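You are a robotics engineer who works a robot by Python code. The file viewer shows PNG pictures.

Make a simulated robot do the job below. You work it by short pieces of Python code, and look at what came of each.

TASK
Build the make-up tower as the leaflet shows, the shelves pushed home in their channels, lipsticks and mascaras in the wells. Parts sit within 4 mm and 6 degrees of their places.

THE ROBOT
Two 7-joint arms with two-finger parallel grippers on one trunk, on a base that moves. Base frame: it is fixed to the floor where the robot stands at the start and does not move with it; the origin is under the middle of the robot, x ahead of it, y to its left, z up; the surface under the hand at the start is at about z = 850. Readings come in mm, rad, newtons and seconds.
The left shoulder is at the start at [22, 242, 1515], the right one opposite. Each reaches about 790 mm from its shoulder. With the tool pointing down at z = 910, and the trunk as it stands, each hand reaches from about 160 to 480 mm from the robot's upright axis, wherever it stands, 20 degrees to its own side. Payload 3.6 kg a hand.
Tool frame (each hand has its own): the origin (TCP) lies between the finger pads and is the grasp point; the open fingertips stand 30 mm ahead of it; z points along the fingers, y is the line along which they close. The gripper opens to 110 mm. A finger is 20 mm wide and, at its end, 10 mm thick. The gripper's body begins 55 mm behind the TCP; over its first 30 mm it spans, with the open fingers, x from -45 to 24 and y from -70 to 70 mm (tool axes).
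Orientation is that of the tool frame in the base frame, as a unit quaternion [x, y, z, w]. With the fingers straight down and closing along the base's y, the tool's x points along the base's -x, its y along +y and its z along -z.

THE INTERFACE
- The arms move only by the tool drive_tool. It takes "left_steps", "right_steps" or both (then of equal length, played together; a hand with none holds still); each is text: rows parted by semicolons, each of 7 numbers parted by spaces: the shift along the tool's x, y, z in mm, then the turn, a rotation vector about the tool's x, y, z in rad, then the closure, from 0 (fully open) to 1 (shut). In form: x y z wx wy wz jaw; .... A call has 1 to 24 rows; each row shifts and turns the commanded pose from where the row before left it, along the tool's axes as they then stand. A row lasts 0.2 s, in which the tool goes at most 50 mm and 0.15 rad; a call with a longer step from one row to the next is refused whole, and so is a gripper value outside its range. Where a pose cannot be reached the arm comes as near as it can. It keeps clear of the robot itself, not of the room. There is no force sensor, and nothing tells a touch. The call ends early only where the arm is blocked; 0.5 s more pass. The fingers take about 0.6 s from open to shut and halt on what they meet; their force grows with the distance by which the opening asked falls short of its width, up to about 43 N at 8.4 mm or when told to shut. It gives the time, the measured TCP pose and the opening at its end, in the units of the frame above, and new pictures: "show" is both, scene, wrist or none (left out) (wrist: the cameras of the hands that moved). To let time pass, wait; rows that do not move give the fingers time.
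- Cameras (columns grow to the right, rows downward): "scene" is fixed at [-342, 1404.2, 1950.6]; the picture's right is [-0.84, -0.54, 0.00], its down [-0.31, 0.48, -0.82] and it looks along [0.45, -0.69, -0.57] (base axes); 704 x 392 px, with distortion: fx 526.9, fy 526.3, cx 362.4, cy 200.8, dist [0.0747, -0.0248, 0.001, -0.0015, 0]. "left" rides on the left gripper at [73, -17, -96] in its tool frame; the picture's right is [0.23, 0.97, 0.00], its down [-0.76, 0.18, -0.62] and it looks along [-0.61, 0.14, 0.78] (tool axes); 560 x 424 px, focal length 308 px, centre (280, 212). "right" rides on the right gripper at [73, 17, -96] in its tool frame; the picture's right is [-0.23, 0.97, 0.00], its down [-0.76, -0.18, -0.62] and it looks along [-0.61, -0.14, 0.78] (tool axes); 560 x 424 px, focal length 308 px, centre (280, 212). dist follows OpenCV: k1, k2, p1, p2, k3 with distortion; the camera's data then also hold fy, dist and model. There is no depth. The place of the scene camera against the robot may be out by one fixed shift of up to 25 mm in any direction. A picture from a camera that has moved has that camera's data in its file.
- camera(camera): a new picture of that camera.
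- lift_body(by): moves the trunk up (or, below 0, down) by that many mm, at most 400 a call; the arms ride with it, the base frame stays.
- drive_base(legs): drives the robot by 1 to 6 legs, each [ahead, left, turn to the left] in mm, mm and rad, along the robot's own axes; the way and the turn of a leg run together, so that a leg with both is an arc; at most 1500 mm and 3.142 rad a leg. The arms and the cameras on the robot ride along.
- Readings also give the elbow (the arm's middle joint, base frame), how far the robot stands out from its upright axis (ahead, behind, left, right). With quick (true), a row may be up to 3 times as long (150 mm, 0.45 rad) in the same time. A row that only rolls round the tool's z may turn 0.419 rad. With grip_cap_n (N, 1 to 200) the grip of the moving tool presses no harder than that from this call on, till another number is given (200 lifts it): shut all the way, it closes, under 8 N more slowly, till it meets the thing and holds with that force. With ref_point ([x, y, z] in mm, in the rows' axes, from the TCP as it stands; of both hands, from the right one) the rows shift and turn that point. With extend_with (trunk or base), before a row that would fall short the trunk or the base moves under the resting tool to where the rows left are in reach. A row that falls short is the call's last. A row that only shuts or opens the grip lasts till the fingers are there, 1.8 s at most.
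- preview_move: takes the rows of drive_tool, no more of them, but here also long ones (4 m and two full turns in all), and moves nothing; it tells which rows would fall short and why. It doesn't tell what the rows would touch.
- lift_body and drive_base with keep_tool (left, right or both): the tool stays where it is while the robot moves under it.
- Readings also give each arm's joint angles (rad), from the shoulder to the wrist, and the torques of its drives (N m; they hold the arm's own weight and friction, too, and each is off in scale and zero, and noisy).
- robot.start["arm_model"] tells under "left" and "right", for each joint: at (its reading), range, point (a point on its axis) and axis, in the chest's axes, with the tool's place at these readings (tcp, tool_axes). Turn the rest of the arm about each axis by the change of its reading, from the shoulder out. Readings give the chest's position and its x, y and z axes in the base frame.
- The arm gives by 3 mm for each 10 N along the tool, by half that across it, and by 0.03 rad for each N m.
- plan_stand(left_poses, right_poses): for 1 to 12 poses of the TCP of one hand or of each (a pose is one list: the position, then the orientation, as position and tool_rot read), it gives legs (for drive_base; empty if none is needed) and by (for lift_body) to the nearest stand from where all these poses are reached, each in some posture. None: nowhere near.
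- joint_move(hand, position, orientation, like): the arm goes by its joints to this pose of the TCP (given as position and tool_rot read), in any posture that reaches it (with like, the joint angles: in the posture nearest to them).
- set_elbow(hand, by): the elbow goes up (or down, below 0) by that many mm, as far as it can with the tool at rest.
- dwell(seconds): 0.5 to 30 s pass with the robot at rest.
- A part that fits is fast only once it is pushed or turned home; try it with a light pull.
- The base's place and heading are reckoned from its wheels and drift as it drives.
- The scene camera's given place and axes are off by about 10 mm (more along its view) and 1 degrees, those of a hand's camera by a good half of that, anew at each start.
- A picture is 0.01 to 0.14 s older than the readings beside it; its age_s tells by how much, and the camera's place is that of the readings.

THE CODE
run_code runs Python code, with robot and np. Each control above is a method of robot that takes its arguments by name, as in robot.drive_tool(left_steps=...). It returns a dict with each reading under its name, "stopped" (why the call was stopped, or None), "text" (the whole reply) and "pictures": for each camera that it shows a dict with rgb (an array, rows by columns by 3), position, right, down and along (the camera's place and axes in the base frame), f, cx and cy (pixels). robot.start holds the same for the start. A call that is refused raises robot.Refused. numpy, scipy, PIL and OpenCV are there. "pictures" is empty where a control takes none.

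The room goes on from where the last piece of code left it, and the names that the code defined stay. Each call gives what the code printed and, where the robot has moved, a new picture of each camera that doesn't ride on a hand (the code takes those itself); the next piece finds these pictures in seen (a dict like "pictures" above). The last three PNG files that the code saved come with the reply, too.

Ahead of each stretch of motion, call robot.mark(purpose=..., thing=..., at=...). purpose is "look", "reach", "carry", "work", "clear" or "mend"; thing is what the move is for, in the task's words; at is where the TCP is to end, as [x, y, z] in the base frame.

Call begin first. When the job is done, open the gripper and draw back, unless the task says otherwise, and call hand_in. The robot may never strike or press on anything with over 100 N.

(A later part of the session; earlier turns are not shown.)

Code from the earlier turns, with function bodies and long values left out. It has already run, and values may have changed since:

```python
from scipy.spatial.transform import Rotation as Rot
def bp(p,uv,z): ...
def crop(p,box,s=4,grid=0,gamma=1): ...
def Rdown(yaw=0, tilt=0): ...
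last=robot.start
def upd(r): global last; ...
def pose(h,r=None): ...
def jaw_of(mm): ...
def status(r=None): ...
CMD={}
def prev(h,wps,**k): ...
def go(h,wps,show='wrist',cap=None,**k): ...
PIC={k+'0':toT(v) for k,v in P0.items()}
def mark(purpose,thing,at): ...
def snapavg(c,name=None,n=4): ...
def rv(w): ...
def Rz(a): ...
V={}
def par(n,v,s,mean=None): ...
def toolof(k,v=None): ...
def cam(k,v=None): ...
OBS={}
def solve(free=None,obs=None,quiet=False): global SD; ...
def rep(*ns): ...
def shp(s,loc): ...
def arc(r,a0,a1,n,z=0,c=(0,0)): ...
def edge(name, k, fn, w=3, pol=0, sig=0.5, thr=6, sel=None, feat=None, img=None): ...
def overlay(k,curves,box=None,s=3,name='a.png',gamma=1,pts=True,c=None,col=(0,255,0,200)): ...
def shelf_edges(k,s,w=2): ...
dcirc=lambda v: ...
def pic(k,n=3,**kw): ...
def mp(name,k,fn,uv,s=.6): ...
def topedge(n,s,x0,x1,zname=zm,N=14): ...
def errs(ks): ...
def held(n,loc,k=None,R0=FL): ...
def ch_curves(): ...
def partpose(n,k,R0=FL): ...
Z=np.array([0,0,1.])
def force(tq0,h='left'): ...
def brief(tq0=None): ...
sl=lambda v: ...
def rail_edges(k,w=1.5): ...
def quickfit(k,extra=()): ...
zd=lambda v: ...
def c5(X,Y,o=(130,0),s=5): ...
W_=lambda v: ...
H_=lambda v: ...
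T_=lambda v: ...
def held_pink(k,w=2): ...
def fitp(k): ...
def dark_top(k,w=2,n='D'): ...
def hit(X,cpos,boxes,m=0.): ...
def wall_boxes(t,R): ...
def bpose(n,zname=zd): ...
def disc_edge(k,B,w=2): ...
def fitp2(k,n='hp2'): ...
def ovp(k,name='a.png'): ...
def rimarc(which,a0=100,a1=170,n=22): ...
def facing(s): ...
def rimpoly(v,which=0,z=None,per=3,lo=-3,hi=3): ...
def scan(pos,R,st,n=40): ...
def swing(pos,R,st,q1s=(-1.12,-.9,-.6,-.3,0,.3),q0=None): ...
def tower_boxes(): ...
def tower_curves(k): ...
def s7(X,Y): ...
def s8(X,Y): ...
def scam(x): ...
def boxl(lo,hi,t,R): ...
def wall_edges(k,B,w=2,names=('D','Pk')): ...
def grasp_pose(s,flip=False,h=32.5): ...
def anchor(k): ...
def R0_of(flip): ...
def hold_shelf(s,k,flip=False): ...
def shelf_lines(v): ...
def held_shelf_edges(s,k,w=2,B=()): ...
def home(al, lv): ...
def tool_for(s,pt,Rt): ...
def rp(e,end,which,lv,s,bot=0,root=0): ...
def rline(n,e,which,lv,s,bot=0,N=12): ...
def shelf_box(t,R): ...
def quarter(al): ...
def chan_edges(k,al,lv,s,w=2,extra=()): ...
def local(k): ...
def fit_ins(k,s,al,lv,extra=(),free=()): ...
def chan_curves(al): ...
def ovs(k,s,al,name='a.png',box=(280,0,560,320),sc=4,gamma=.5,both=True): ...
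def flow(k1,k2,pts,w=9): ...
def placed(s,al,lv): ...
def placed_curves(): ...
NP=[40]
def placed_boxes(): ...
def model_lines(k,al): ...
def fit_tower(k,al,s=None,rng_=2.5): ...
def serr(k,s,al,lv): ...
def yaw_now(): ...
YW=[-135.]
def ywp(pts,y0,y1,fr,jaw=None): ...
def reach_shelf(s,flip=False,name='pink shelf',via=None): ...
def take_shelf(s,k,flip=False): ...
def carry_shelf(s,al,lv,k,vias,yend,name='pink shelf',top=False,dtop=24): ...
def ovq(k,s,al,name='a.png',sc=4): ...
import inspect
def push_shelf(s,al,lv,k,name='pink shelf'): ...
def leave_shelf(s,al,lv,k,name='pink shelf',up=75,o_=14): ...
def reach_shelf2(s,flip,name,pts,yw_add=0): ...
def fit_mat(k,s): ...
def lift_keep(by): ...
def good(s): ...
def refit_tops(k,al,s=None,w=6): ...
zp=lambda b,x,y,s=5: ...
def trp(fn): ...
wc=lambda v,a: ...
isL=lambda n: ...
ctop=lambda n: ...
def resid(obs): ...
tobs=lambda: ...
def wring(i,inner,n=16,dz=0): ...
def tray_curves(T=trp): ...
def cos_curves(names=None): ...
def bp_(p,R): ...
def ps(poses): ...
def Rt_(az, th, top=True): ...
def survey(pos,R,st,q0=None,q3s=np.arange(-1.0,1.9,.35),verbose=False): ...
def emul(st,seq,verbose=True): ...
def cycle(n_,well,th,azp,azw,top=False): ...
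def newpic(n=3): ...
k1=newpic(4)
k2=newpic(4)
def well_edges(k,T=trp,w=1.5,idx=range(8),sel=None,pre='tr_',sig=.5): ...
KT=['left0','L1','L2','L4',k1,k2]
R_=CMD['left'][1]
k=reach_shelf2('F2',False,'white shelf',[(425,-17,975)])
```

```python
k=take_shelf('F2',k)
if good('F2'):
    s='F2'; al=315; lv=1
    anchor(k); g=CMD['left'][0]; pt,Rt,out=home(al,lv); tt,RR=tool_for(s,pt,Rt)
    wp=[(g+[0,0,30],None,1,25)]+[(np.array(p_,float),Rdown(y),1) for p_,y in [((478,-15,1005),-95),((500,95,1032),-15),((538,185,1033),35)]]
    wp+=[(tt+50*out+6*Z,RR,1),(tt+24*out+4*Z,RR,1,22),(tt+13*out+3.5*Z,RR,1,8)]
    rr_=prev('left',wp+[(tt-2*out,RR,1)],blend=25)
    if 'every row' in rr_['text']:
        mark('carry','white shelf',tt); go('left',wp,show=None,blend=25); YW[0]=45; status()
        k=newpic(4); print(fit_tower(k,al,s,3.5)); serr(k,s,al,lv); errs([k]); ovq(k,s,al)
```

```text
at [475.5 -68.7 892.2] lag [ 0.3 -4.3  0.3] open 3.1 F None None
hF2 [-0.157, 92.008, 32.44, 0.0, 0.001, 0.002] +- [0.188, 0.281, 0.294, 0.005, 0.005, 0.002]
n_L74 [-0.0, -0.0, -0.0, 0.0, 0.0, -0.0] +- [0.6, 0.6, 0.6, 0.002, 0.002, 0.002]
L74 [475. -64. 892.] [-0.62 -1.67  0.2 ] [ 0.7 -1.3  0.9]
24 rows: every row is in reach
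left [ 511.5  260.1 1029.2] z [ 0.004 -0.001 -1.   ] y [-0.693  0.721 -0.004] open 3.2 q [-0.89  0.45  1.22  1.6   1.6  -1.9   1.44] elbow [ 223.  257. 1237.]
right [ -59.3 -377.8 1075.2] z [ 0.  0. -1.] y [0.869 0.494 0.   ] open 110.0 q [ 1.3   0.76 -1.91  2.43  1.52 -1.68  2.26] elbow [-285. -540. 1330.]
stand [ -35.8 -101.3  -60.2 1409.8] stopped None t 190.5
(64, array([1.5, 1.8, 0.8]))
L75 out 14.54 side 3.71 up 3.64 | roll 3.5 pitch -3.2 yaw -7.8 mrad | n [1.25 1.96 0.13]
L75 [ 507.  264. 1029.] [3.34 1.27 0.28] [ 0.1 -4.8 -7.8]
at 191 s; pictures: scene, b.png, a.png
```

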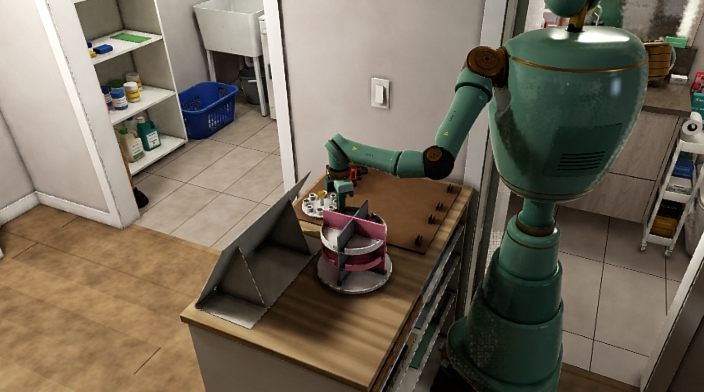

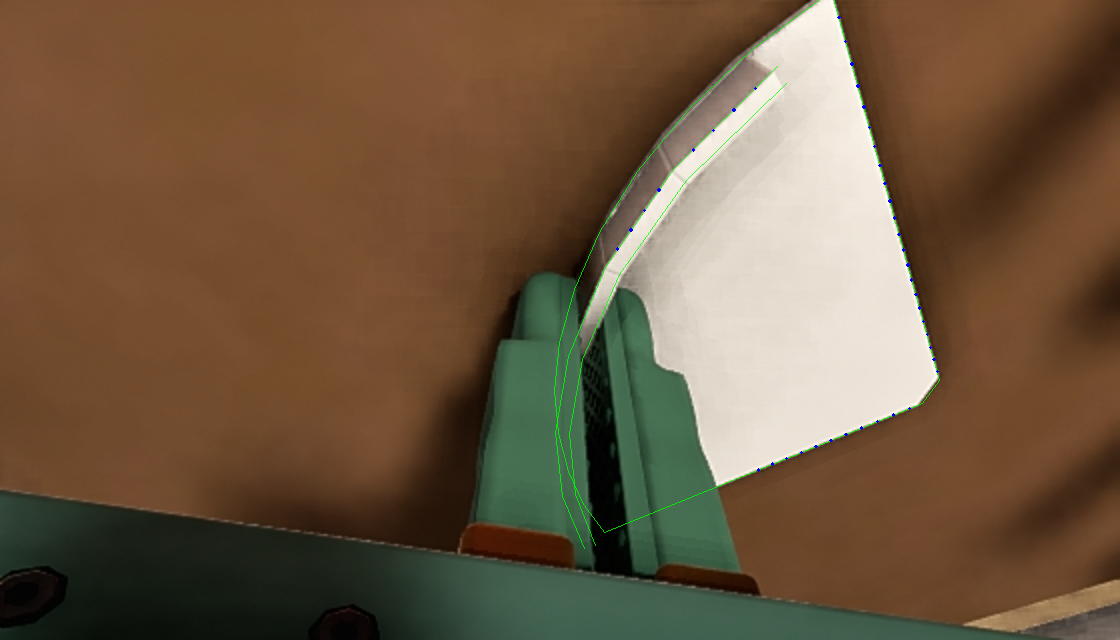

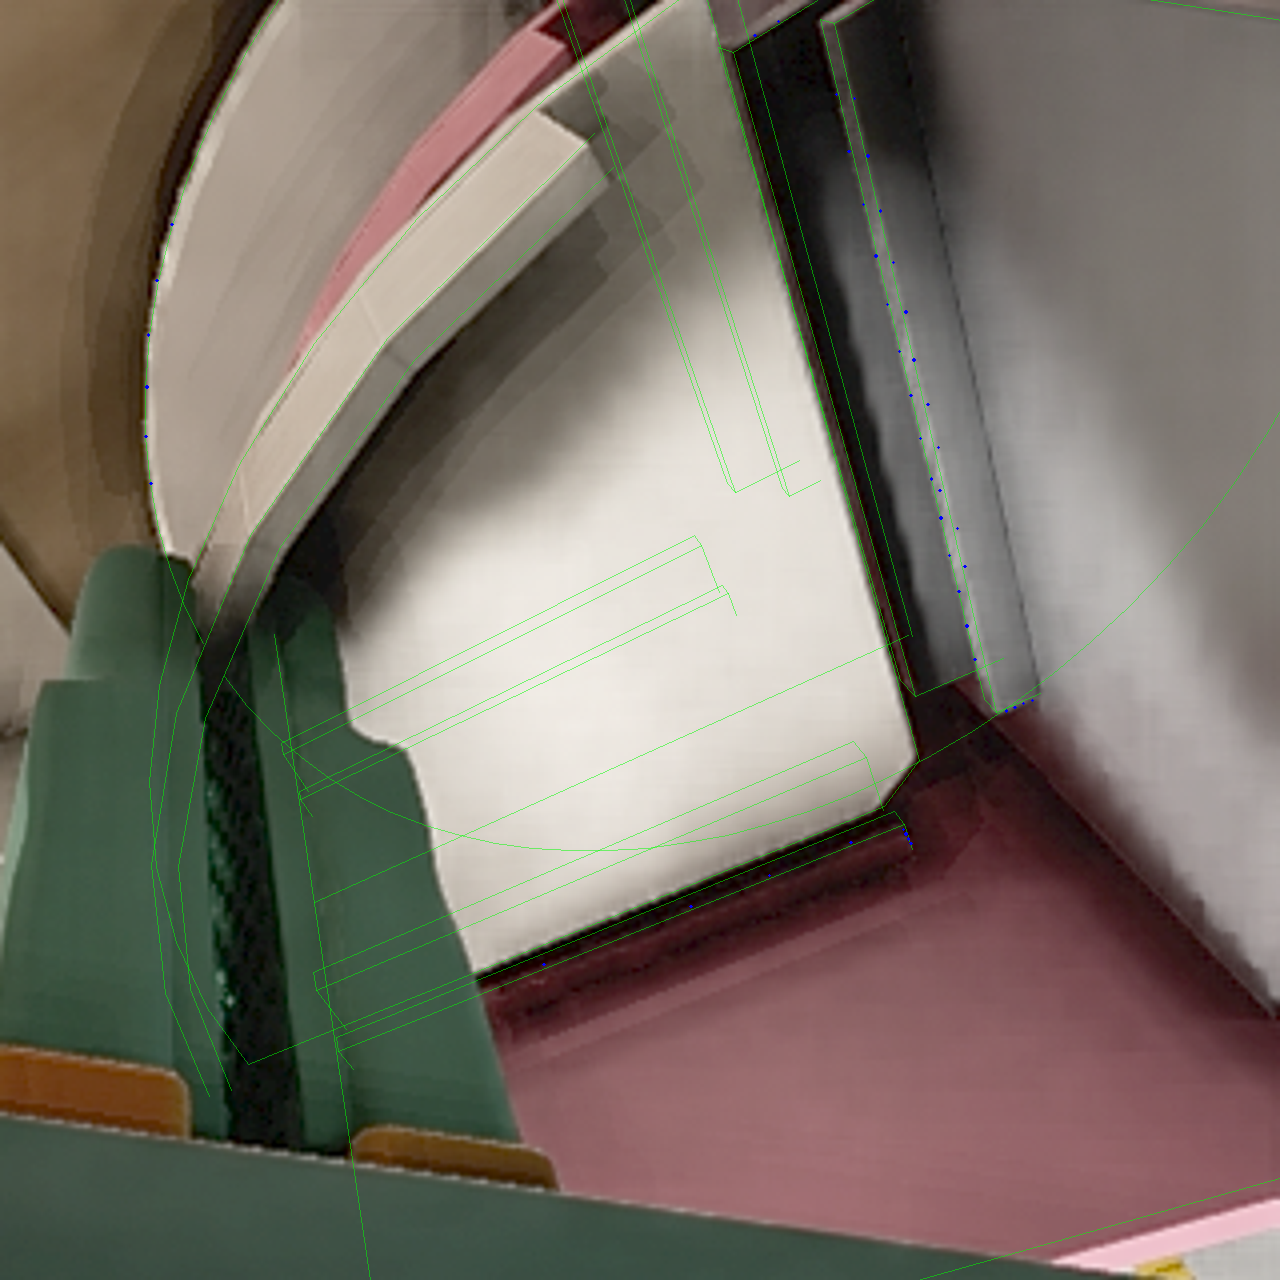

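```python
solve(['od2']+['n_'+q for q in (k1,k2,'L73',k)],local(k1)+local(k2)+local('L73')+local(k)); rep('od2',*['n_'+q for q in (k1,k2,'L73',k)]); serr(k,s,al,lv)
refit_tops(k,315,'F2'); serr(k,s,al,lv)
cs=chan_curves(315)+[topedge(n,q,-95,95,zd,12)(V) for n in ('D','Pk') for q in (1,-1)]
overlay(k,cs,(240,0,560,330),4,'a.png',gamma=.55,col=(0,255,0,130))
```

```text
iters 4 n 612 rms 0.8 med 0.38
od2 [-0.8691, 0.1369, 0.007] +- [0.339, 0.627, 0.001]
n_L71 [-0.0896, 0.125, -0.0744, 0.0007, -0.0007, 0.0005] +- [0.373, 0.406, 0.359, 0.001, 0.001, 0.001]
n_L72 [-0.4233, -1.0718, 0.2994, -0.0005, 0.0001, -0.0007] +- [0.426, 0.401, 0.388, 0.001, 0.001, 0.001]
n_L73 [-0.2009, -0.3711, -0.2587, -0.0002, 0.0005, 0.0005] +- [0.373, 0.344, 0.293, 0.001, 0.001, 0.001]
n_L75 [0.7089, 1.3186, 0.0984, 0.0007, -0.0006, -0.0] +- [0.396, 0.364, 0.23, 0.001, 0.001, 0.001]
L75 out 14.50 side 3.76 up 3.60 | roll 3.3 pitch -3.4 yaw -8.1 mrad | n [0.71 1.32 0.1 ]
[-0.433  0.422 -0.727 -0.    -0.001 -0.002]
[-0.619  0.306 -0.777 -0.    -0.002 -0.   ]
[-0.657  0.318 -0.757 -0.    -0.002 -0.   ]
[-0.687  0.298 -0.741 -0.    -0.002  0.   ]
L75 out 14.31 side 2.04 up 2.69 | roll 3.6 pitch -5.1 yaw -7.9 mrad | n [-0.69  0.3  -0.74]
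at 191 s; pictures: a.png
```

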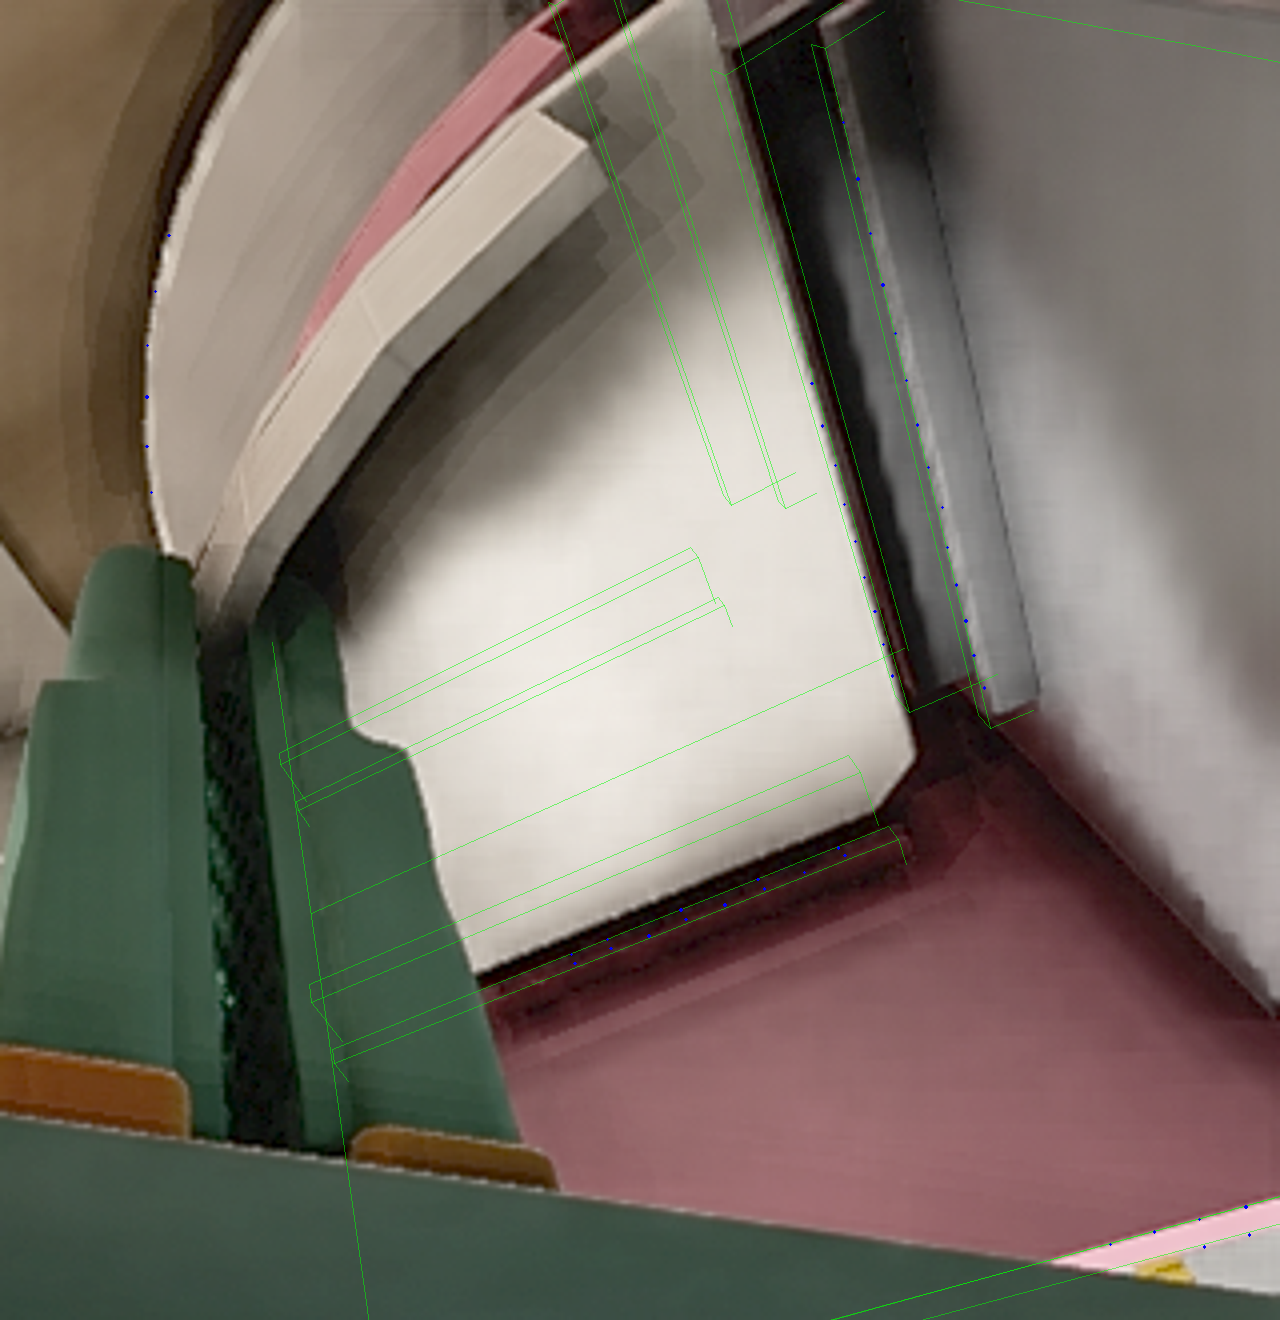

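```python
V['n_'+k][:]=[0.5,0.3,-0.3,0.0003,-0.001,0]; serr(k,s,al,lv)
k=push_shelf('F2',315,1,k,'white shelf')
```

```text
L75 out 15.10 side 2.90 up 3.18 | roll 3.4 pitch -4.0 yaw -8.1 mrad | n [ 0.5  0.3 -0.3]
at [ 500.1  270.5 1025.2] lag [ 3.1 -3.5  0.2] open 3.2 F [ 0.9  0.1 -6.5] None
(79, array([0.5, 1.8, 0.8]))
L76 out -1.59 side 1.39 up 0.37 | roll -5.2 pitch 1.9 yaw -0.2 mrad | n [0.57 1.48 0.78]
at 192 s; pictures: scene, a.png
```

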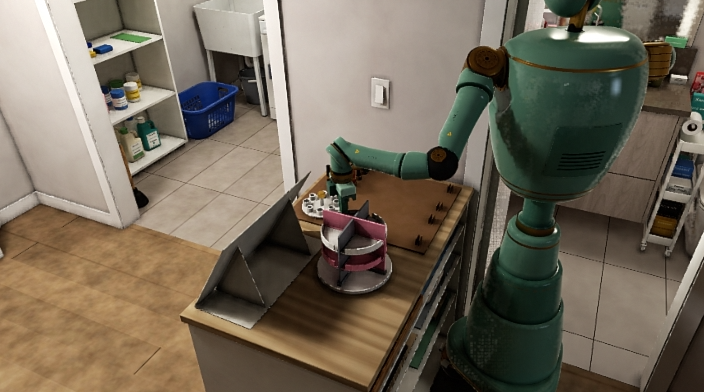

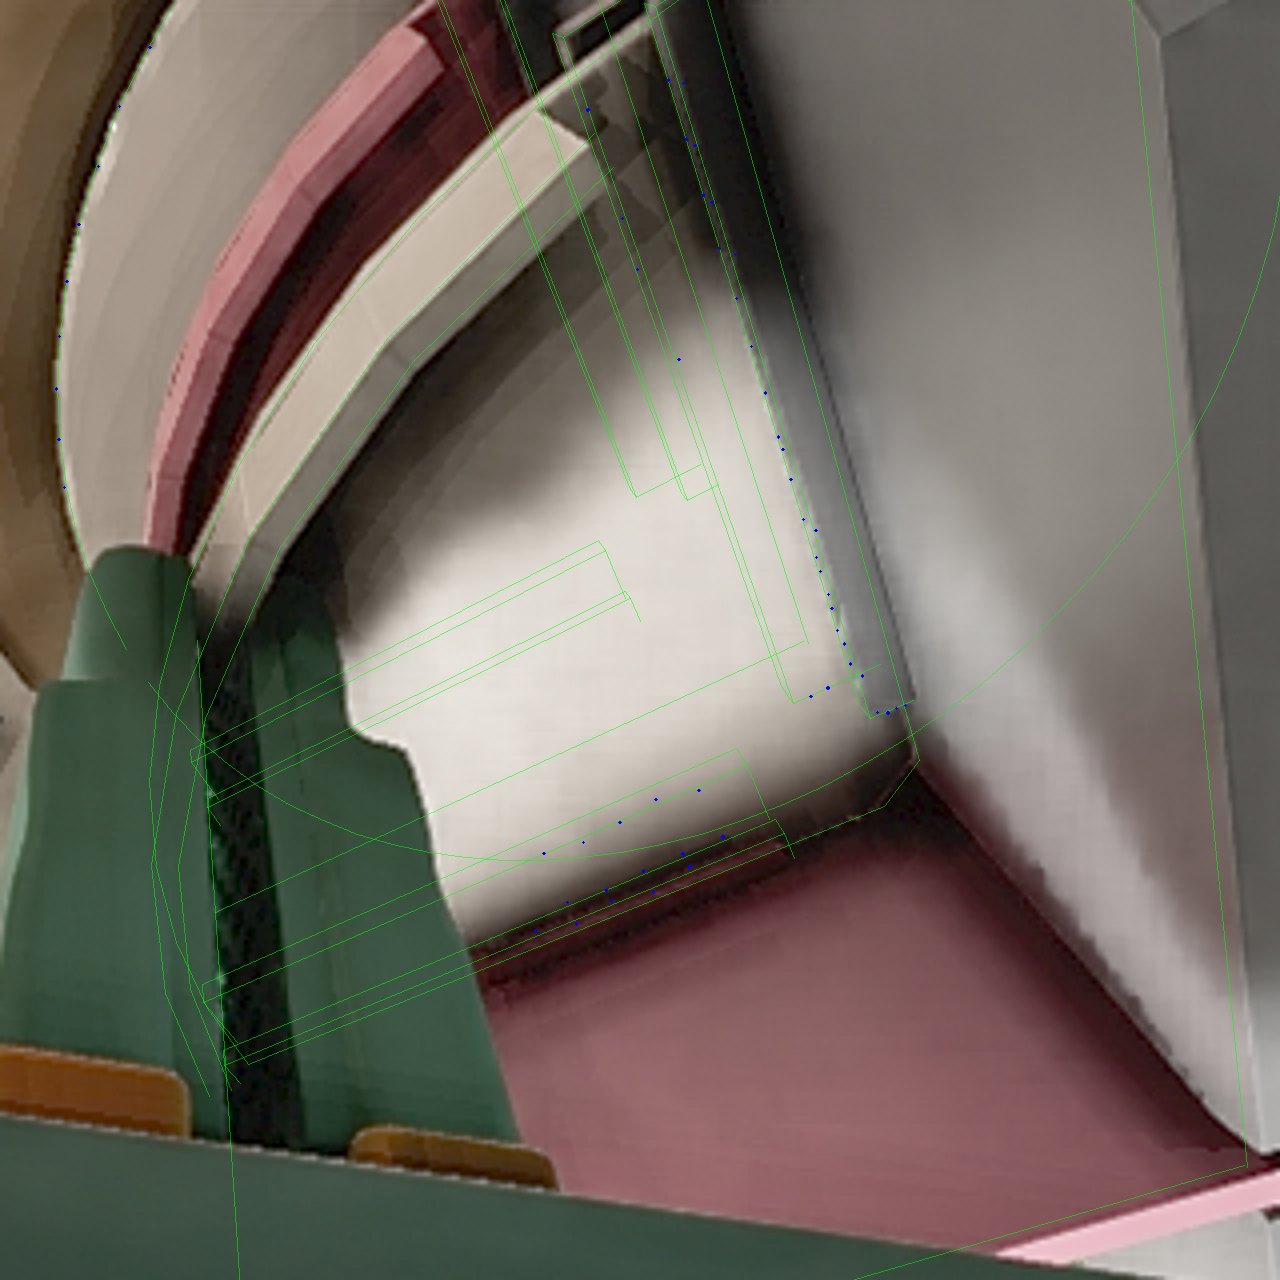

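```python
k=leave_shelf('F2',315,1,k,'white shelf',up=66,o_=12)
overlay(k,[topedge(n,q,-99,99,zd,12)(V) for n in ('D','Pk') for q in (1,-1)]+[dcirc(V)],(240,0,560,330),4,'a.png',gamma=.6,col=(0,255,0,130),pts=False)
p_=snapavg('scene','S8',6); crop(p_,(290,140,430,305),8,gamma=.7).save('b.png')
```

```text
(94, array([ 1.8,  1.5, -2.2]))
n_L77 [1.9521, 1.4965, -2.6927, 0.0017, 0.0036, -0.0004] +- [0.168, 0.301, 0.25, 0.001, 0.001, 0.001]
left [ 506.2  260.2 1091.1] z [-0.004 -0.001 -1.   ] y [-0.703  0.712  0.002] open 20.6 q [-0.9   0.45  1.38  1.71  1.78 -2.2   1.63] elbow [ 225.  258. 1243.]
right [ -59.3 -378.  1075.1] z [ 0.  0. -1.] y [0.869 0.496 0.   ] open 110.0 q [ 1.3   0.76 -1.91  2.43  1.52 -1.68  2.26] elbow [-290. -541. 1328.]
stand [ -35.8 -101.3  -60.2 1410.3] stopped None t 194.2
at 194 s; pictures: scene, a.png, b.png
```

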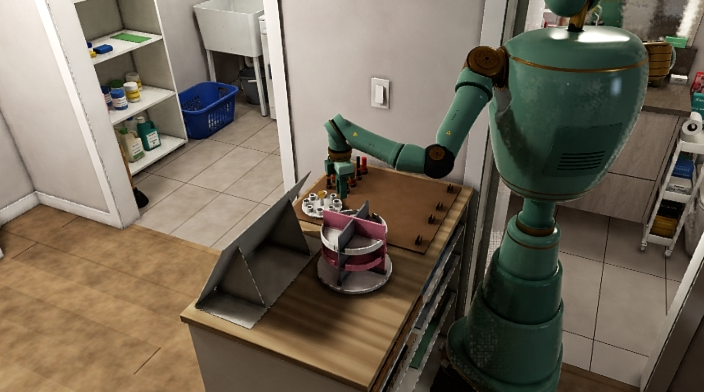

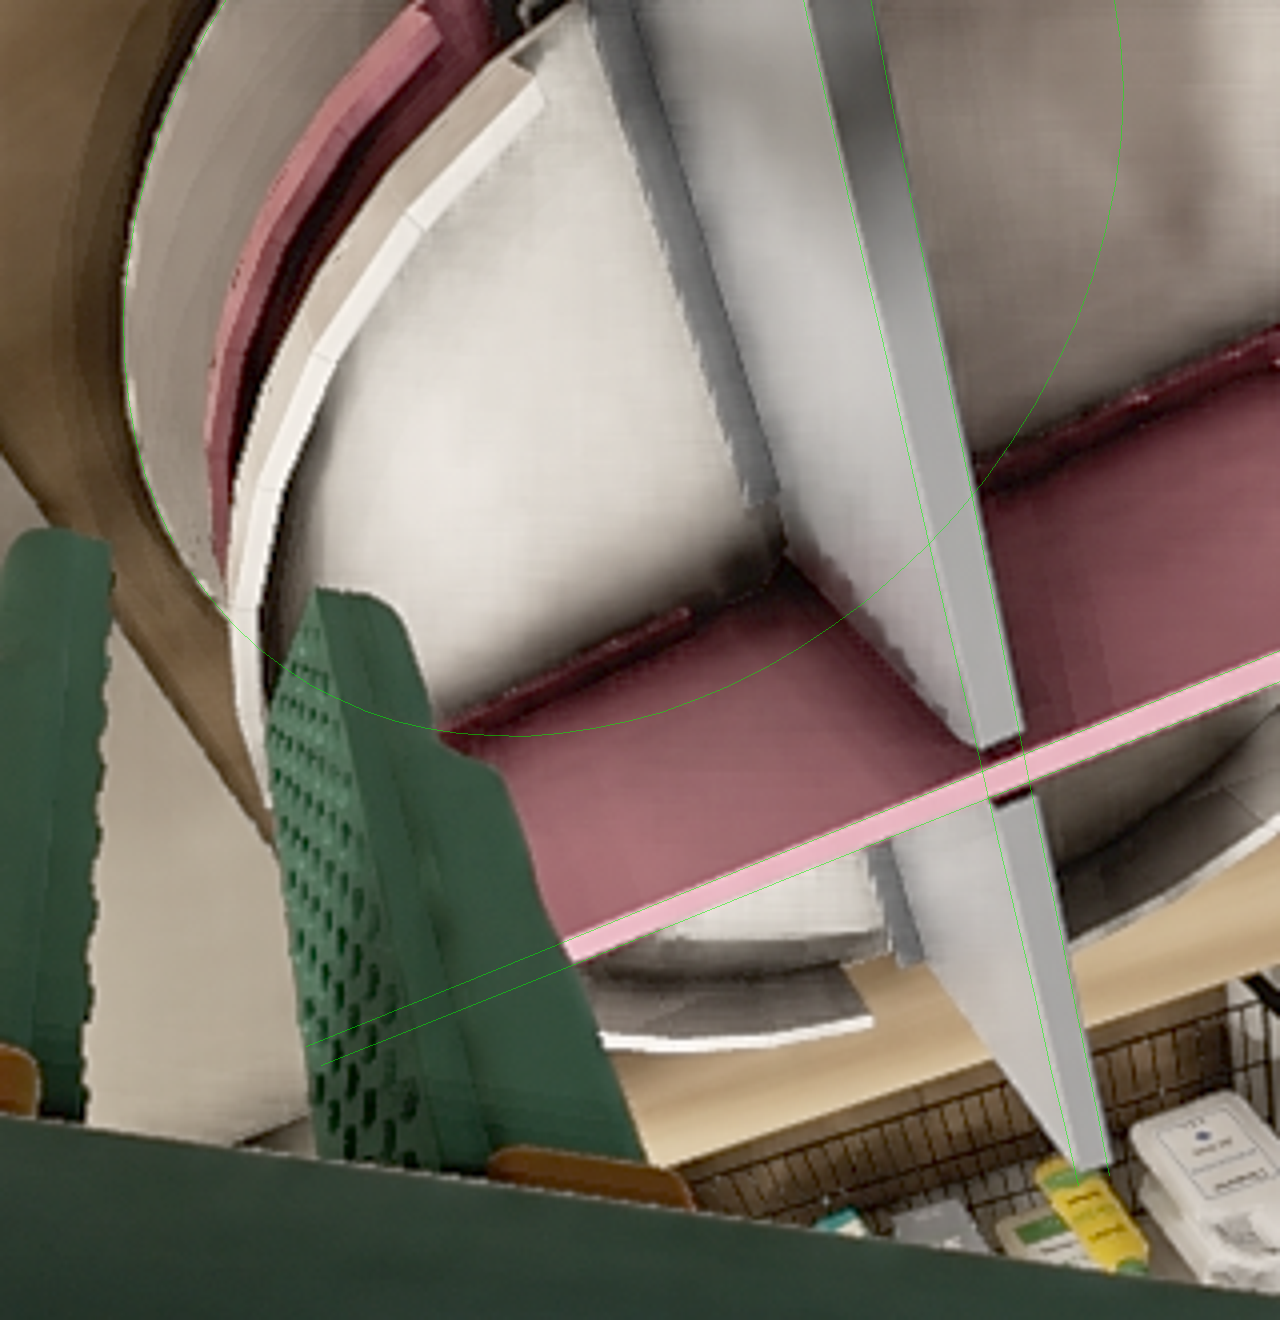

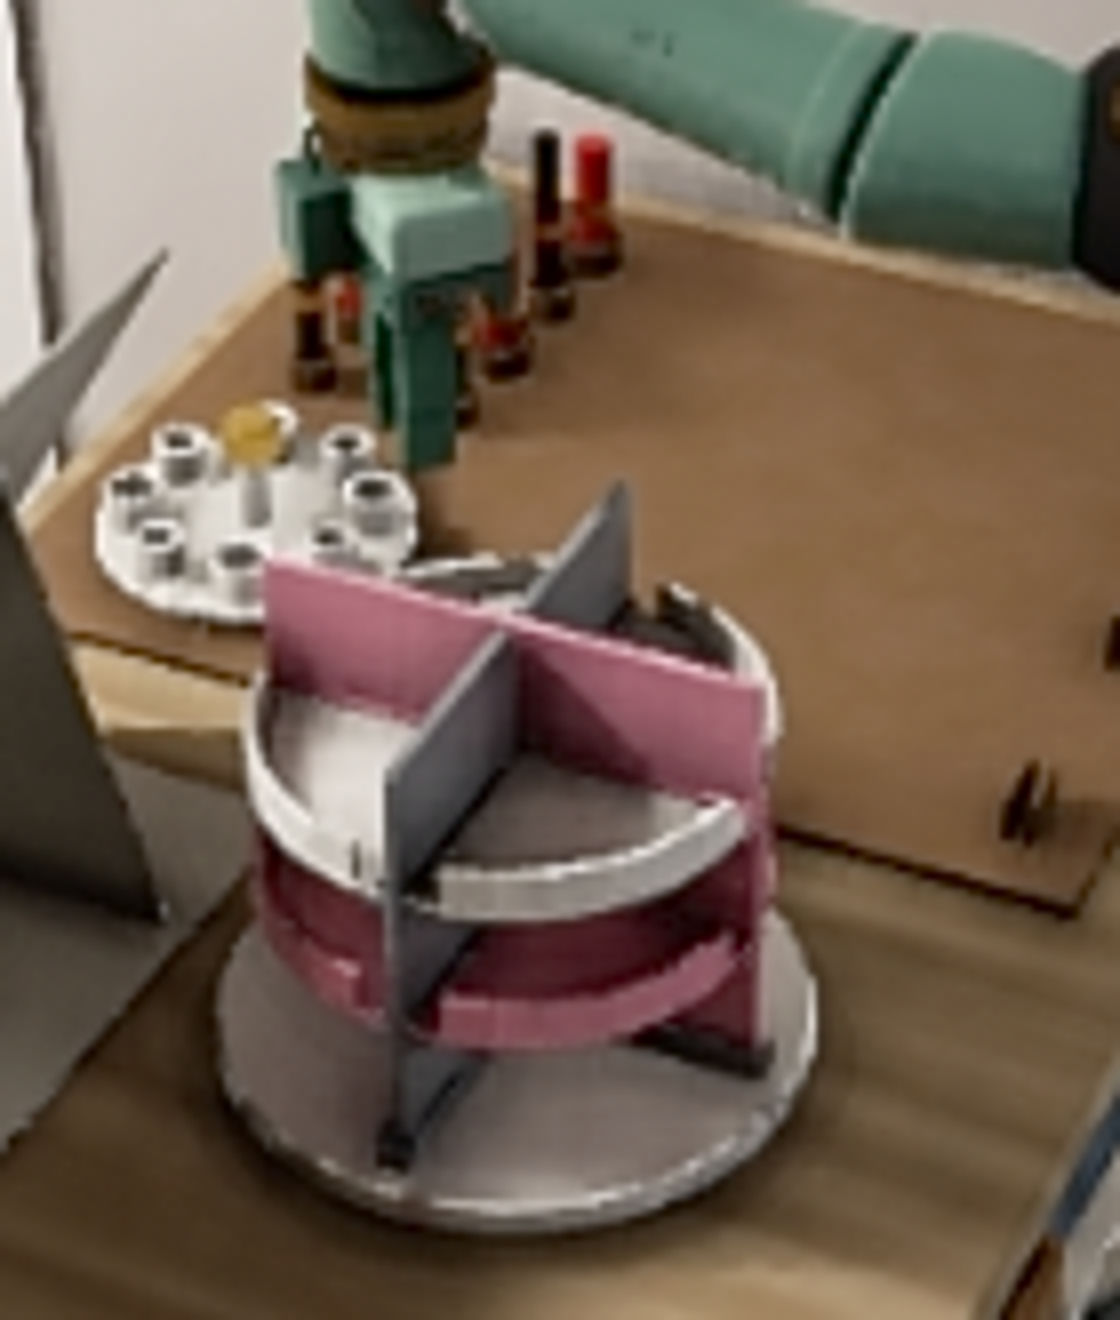

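```python
ZT=1049.7
par('X',[430.2,341.4,-.007,-.007],[3,3,.01,.01])
def xline(w,sd,a,b,n=16):
    def f(v):
        x=v['X']; t=np.linspace(a,b,n)
        if w=='D': R=Rz(x[2]); P=np.c_[np.full(n,sd*2.47),t,np.zeros(n)]
        else: R=Rz(x[3]); P=np.c_[t,np.full(n,sd*2.47),np.zeros(n)]
        return P@R.T+[x[0],x[1],ZT]
    return f
def cross_edges(k,w=3,sel=None,r0=10,r1=96,n=16):
    c=0
    for wn in 'DP':
        for sd in (1,-1):
            for e in (1,-1): c+=edge('X%s%d%d'%(wn,sd,e),k,xline(wn,sd,e*r0,e*r1,n),w,thr=5,sig=.6,sel=sel)
    return c
xcurves=lambda:[xline(wn,sd,-99.3,99.3)(V) for wn in 'DP' for sd in (1,-1)]
for o_ in local(k): OBS.pop(o_)
keep=V['n_'+k].copy(); cross_edges(k,2); V['n_'+k][:]=0
B=tower_boxes()+placed_boxes(); disc_edge(k,B,2)
solve(['X','n_'+k],local(k)); cross_edges(k,1.5); disc_edge(k,B,1.5); solve(['X','n_'+k],local(k)); rep('X','n_'+k); resid(local(k))
overlay(k,xcurves()+[dcirc(V)]+placed_curves(),(240,0,560,330),4,'a.png',gamma=.6,col=(0,255,0,130))
```

```text
iters 3 n 93 rms 0.52 med 0.23
iters 3 n 94 rms 0.54 med 0.27
X [427.435, 343.064, -0.004, -0.007] +- [0.39, 0.646, 0.002, 0.004]
n_L77 [0.1336, 0.5726, 0.2401, 0.0008, 0.0, -0.0004] +- [0.362, 0.424, 0.545, 0.001, 0.001, 0.001]
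XD11@L77 (np.float64(-0.11), np.float64(0.06), 15)
XD1-1@L77 (np.float64(0.16), np.float64(0.4), 16)
XD-11@L77 (np.float64(0.2), np.float64(0.35), 16)
XD-1-1@L77 (np.float64(-0.13), np.float64(0.32), 15)
XP11@L77 (np.float64(-0.12), np.float64(0.07), 8)
XP1-1@L77 (np.float64(0.28), np.float64(0.02), 4)
XP-11@L77 (np.float64(0.15), np.float64(0.04), 7)
XP-1-1@L77 (np.float64(-0.23), np.float64(0.02), 4)
disc@L77 (np.float64(0.03), np.float64(0.23), 9)
at 194 s; pictures: a.png
```

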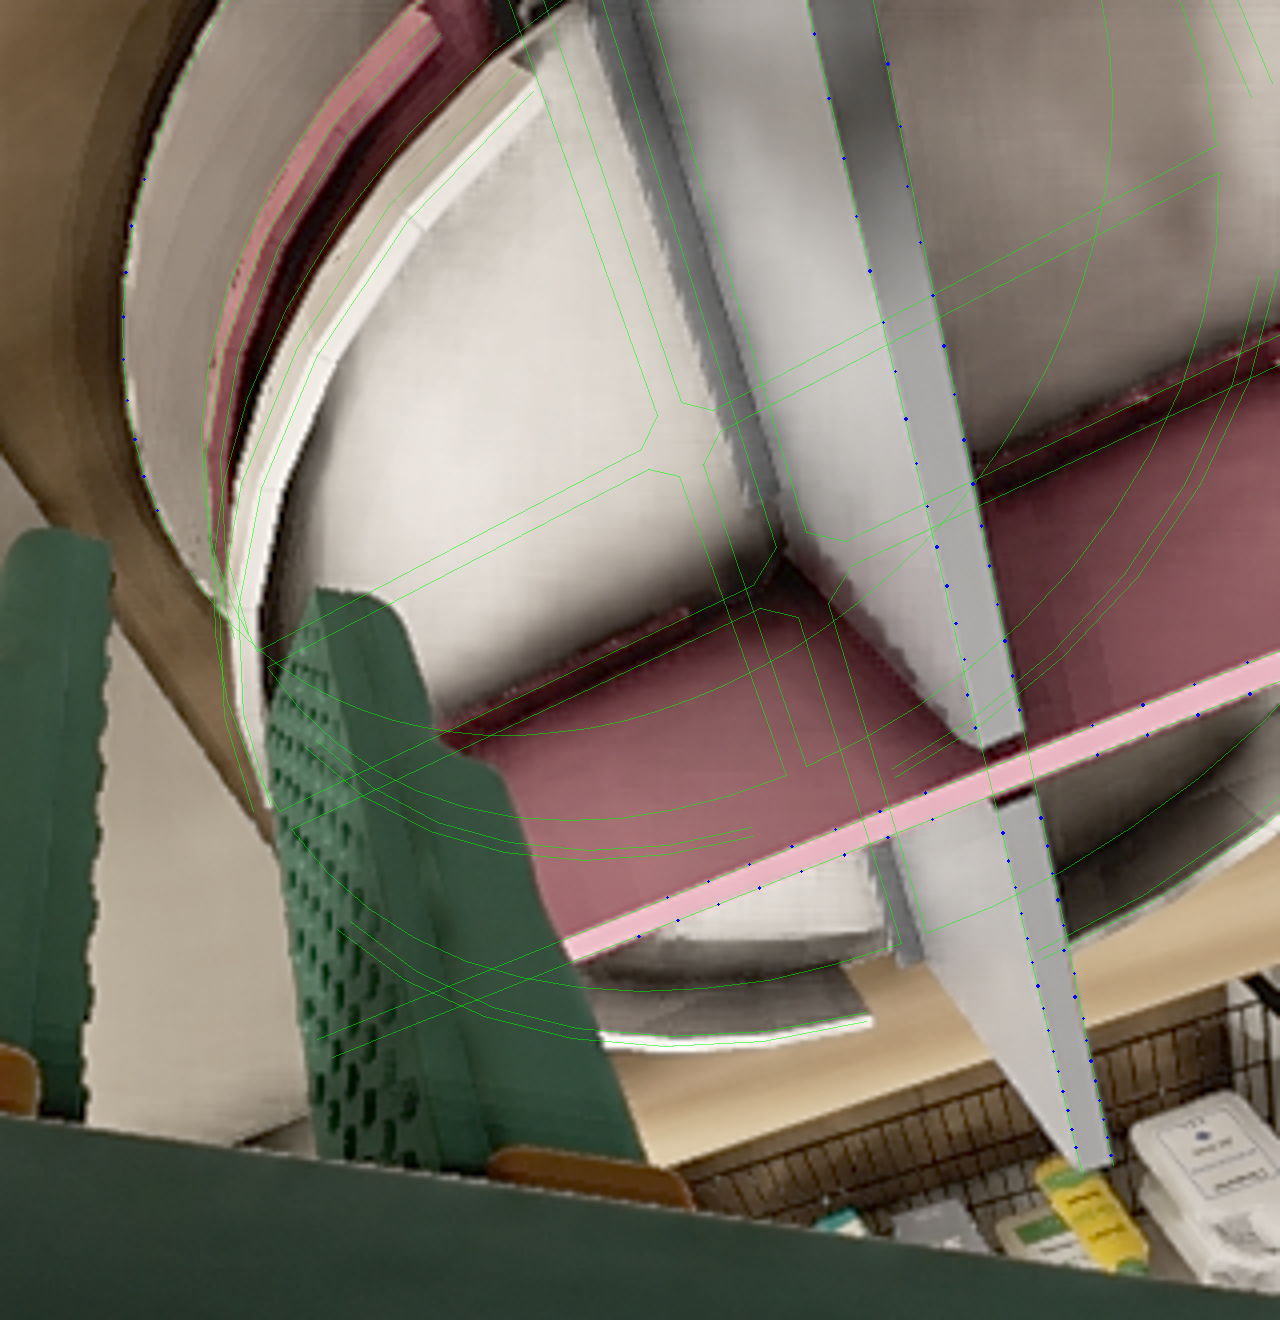

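```python
anchor(k); gT=np.r_[V['tray'][:2],920.]; yT=np.degrees(V['tray'][3]); j=jaw_of(48)
wp=[((540,150,1065),Rdown(25),j),(gT+[-15,3,70],Rdown(yT+3),j),(gT+[0,0,36],Rdown(yT),j,25)]
rr_=prev('left',wp+[(gT,None,None),(gT+[-3,2,40],None,None),((560,140,1110),None,None),((500,230,1134),None,None),((428,343,1134),None,None),((428,343,1100),None,None)],blend=35)
if 'every row' in rr_['text']:
    mark('reach','top tray',gT); go('left',wp,show=None,blend=35); YW[0]=yT; status()
    k=newpic(4)
    for w_ in (4,2,1.2):
        well_edges(k,w=w_) if w_<4 else None
        edge('tr_p',k,trp(lambda v:arc(v['tk'][0],0,357,100,v['tk'][1])),w_+1,thr=15,sig=.6)
        solve(['n_'+k],local(k),quiet=True)
    rep('n_'+k); errs([k]); overlay(k,tray_curves(),(120,0,480,300),4,'a.png',gamma=.9,col=(0,255,0,130))
```

```text
21 rows: every row is in reach
left [676.4  87.4 957.1] z [ 0.     0.004 -1.   ] y [0.018 1.    0.004] open 48.5 q [-0.1   0.84  0.61  0.9   1.27 -1.7   0.67] elbow [ 395.  116. 1214.]
right [ -59.2 -378.  1075.1] z [ 0.  0. -1.] y [0.869 0.494 0.   ] open 110.0 q [ 1.3   0.76 -1.91  2.43  1.52 -1.68  2.26] elbow [-291. -541. 1329.]
stand [ -35.8 -101.3  -60.2 1409.7] stopped None t 196.5
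n_L78 [-0.1871, -0.249, -0.6774, -0.0008, 0.0019, -0.0017] +- [0.078, 0.088, 0.074, 0.001, 0.001, 0.001]
L78 [675.  93. 956.] [ 0.16 -0.4  -0.4 ] [ 2.4  2.4 -2.7]
at 196 s; pictures: scene, a.png
```

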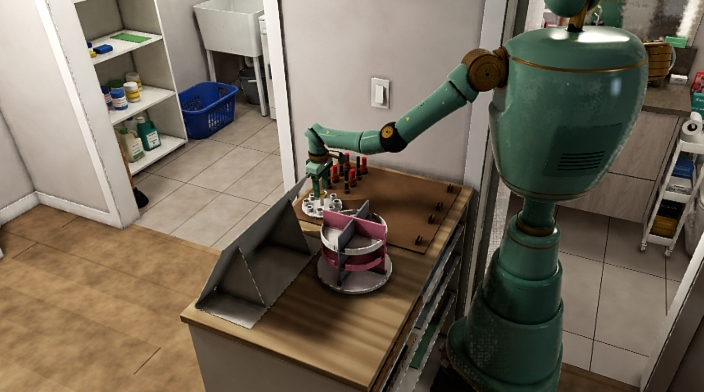

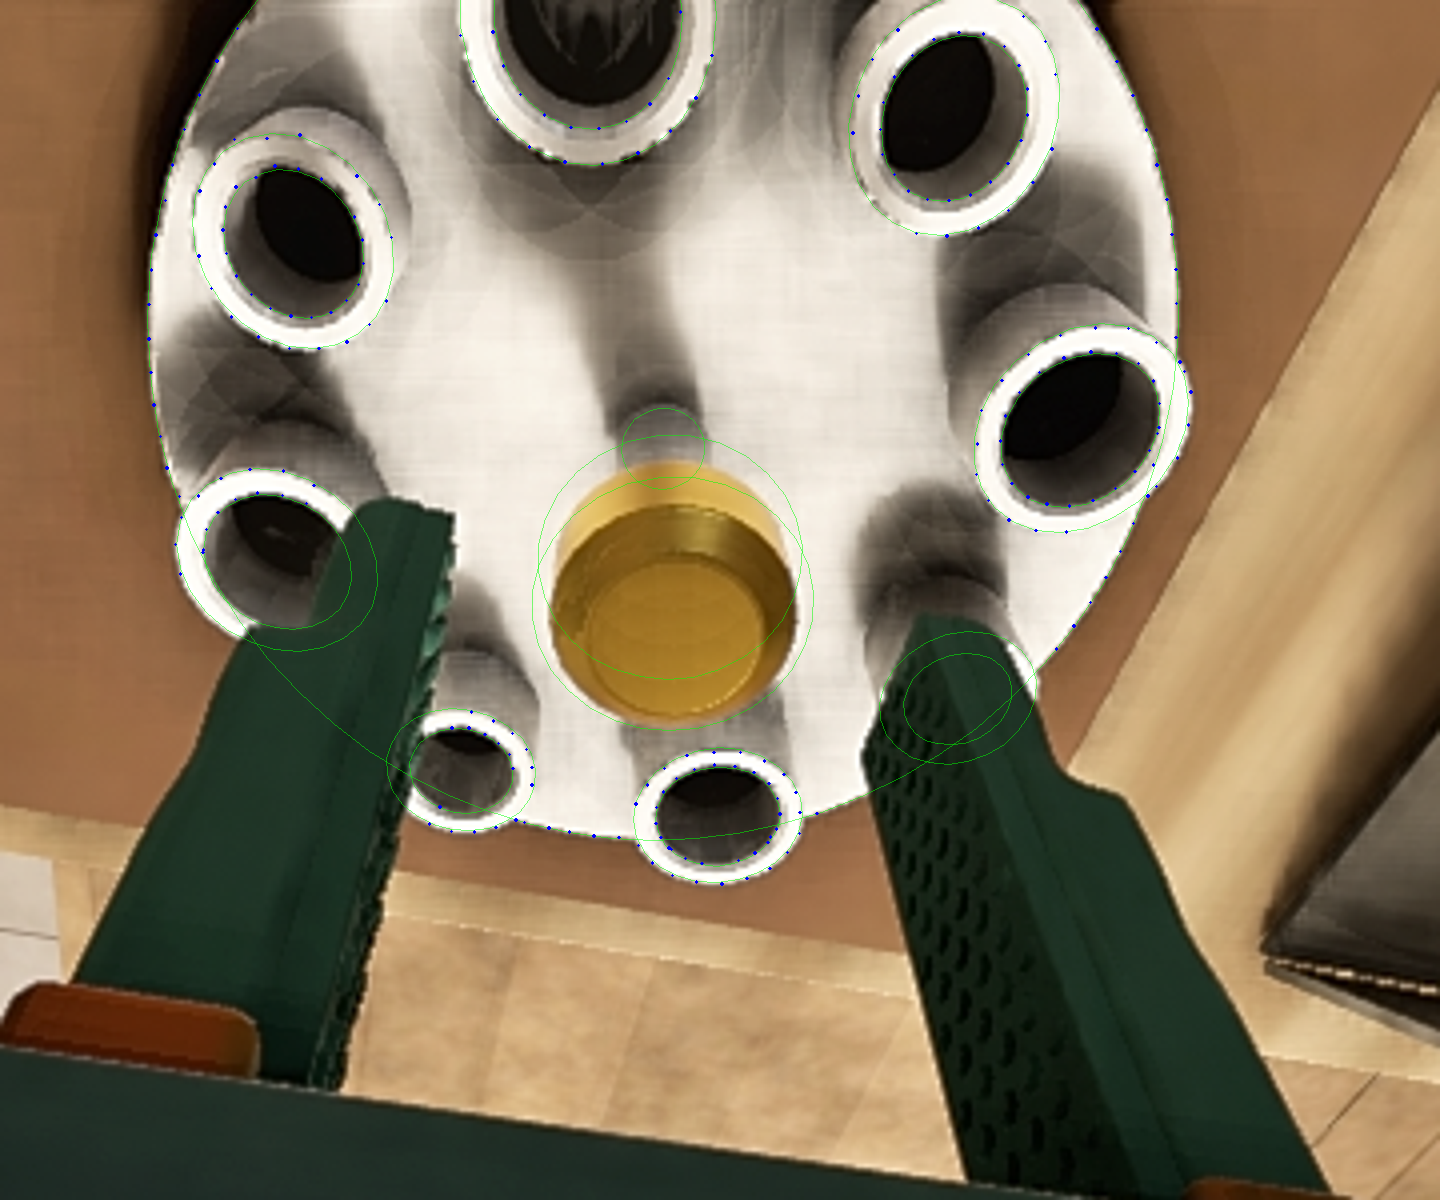

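```python
KT+=[k]; solve(['tw','tk','tray']+['n_'+q for q in KT],tobs()+[o for o in local(k1) if o.startswith('F2')]+[o for o in OBS if o.split('@')[-1] in ('left0','L1','L2','L4') and not o.startswith(('tr_','well','knob','top','hol'))]); rep('tw','tk','tray','n_'+k)
anchor(k); gT=np.r_[V['tray'][:2],918.]; yT=np.degrees(V['tray'][3])
go('left',[(gT,Rdown(yT),jaw_of(40),18)],show=None); go('left',[(None,None,1.)],show=None); brief()
k=newpic(4); kg=k
R0T=Rdown(0).T
t_,R_=toolof(k); par('hT',np.r_[R_.T@(V['tray'][:3]-t_),Rot.from_matrix(R_.T@Rz(V['tray'][3])@R0T.T).as_rotvec()],[2,2,.7,.01,.01,.03])
def fit_held_tray(k,ws=(3,1.5,1.2),solve_=True):
    T=lambda fn: held('hT',fn,k,R0T)
    for w_ in ws:
        well_edges(k,T,w=min(w_,1.6),pre='ht_'); edge('ht_p',k,T(lambda v:arc(v['tk'][0],0,357,100,v['tk'][1])),w_,thr=15,sig=.6)
        solve(['hT'],[o for o in local(k) if o.startswith('ht_')],quiet=True)
    rep('hT'); return T
T=fit_held_tray(k); overlay(k,tray_curves(T),(80,0,520,300),3,'a.png',gamma=.9,col=(0,255,0,130))
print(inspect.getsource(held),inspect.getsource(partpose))
```

```text
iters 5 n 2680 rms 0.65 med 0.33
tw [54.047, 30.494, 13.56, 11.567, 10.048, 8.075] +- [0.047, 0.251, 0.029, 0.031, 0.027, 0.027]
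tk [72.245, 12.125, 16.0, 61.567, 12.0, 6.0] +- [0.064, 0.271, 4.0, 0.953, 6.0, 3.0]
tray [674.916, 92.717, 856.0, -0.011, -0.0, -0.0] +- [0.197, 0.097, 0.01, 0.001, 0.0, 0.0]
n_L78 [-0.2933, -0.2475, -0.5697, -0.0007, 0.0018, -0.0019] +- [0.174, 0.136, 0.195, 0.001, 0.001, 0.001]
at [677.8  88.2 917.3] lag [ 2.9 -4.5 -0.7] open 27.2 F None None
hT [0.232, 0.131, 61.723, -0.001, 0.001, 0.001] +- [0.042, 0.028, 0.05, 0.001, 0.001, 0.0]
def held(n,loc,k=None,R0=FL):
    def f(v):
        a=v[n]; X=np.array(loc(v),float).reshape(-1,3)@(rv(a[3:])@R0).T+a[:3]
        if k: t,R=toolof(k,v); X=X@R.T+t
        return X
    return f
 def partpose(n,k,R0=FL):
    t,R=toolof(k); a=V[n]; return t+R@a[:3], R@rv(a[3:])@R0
at 199 s; pictures: scene, a.png
```

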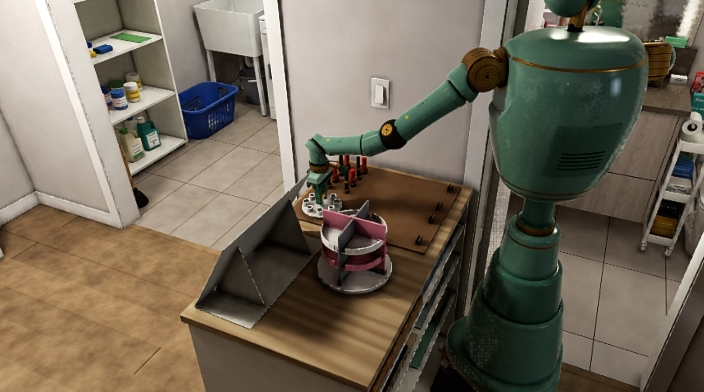

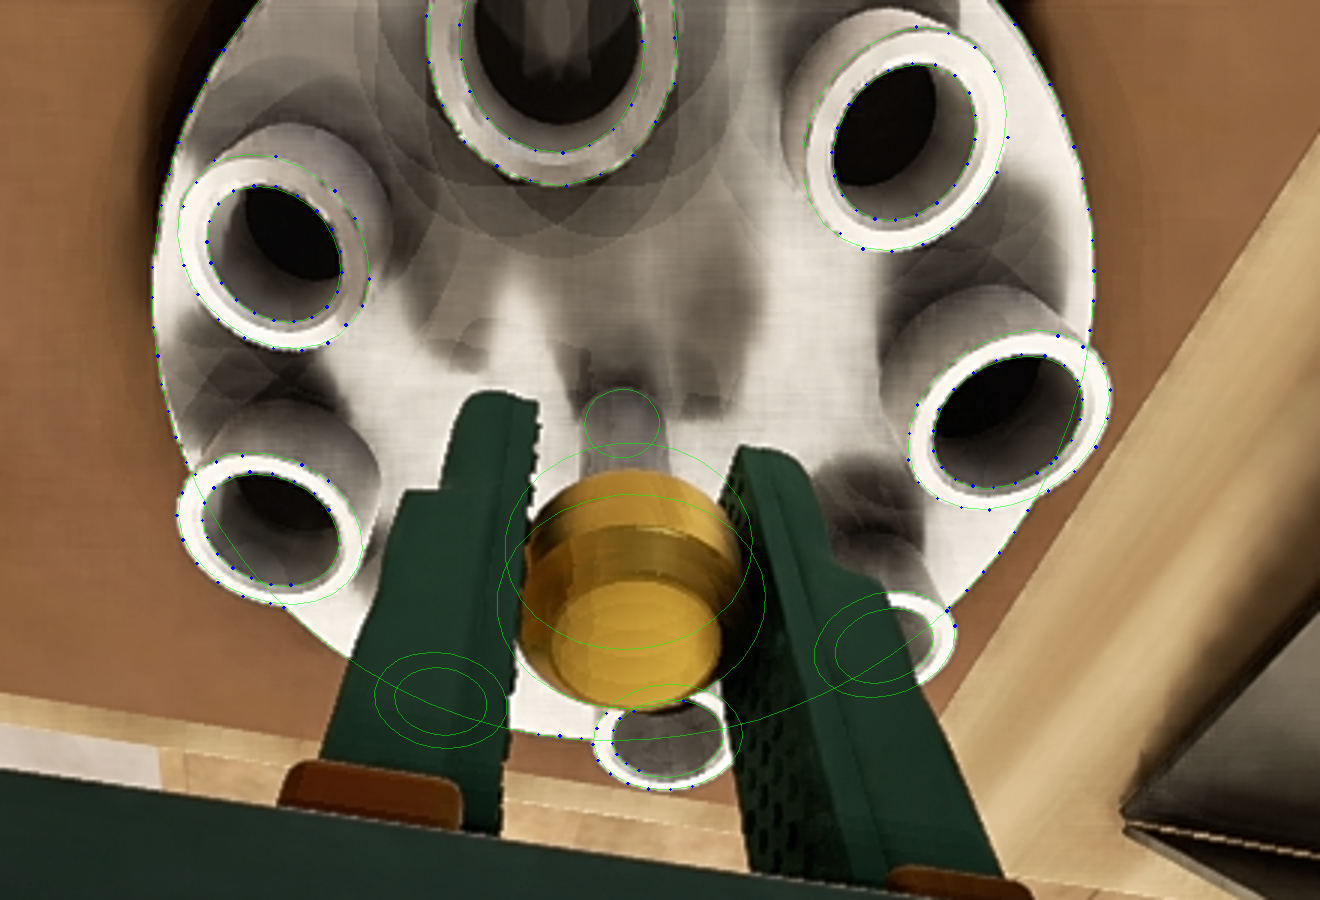

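```python
def tool_tray(p,yaw):
    a=V['hT']; Rh=rv(a[3:])@R0T; R=Rz(yaw)@Rh.T; return np.array(p,float)-R@a[:3],R
anchor(k); yX=(V['X'][2]+V['X'][3])/2; tt,RR=tool_tray([*V['X'][:2],ZT+5],yX); g=CMD['left'][0]
wp=[(g+[0,0,35],None,1,20),((570,135,1105),RR,1),((503,228,1136),RR,1),(np.r_[tt[:2],1136],RR,1,35),(tt,RR,1,10)]
rr_=prev('left',wp+[(tt-18*Z,RR,1)],blend=25)
if 'every row' in rr_['text']:
    mark('carry','top tray',tt-13*Z); go('left',wp,show=None,blend=25); status()
    k=newpic(4); T=fit_held_tray(k); errs([k]); overlay(k,tray_curves(T)+xcurves()+[dcirc(V)],(40,0,560,300),3,'a.png',gamma=.8,col=(0,255,0,130),pts=False)
```

```text
16 rows: every row is in reach
left [ 429.6  341.  1117.7] z [ 0.004 -0.002 -1.   ] y [ 0.016  1.    -0.002] open 27.2 q [-0.9   0.26  1.66  1.72  1.89 -2.42  0.68] elbow [ 164.  252. 1235.]
right [ -59.4 -377.8 1075.2] z [ 0.  0. -1.] y [0.869 0.494 0.   ] open 110.0 q [ 1.3   0.76 -1.91  2.43  1.52 -1.68  2.26] elbow [-291. -541. 1329.]
stand [ -35.8 -101.3  -60.2 1409.7] stopped None t 202.3
hT [-0.03, 0.172, 61.691, -0.001, -0.001, 0.001] +- [0.042, 0.029, 0.05, 0.001, 0.001, 0.0]
L80 [ 428.  343. 1116.] [-0.17  0.83  1.09] [-0.2 -2.3 -5.4]
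at 202 s; pictures: scene, a.png
```

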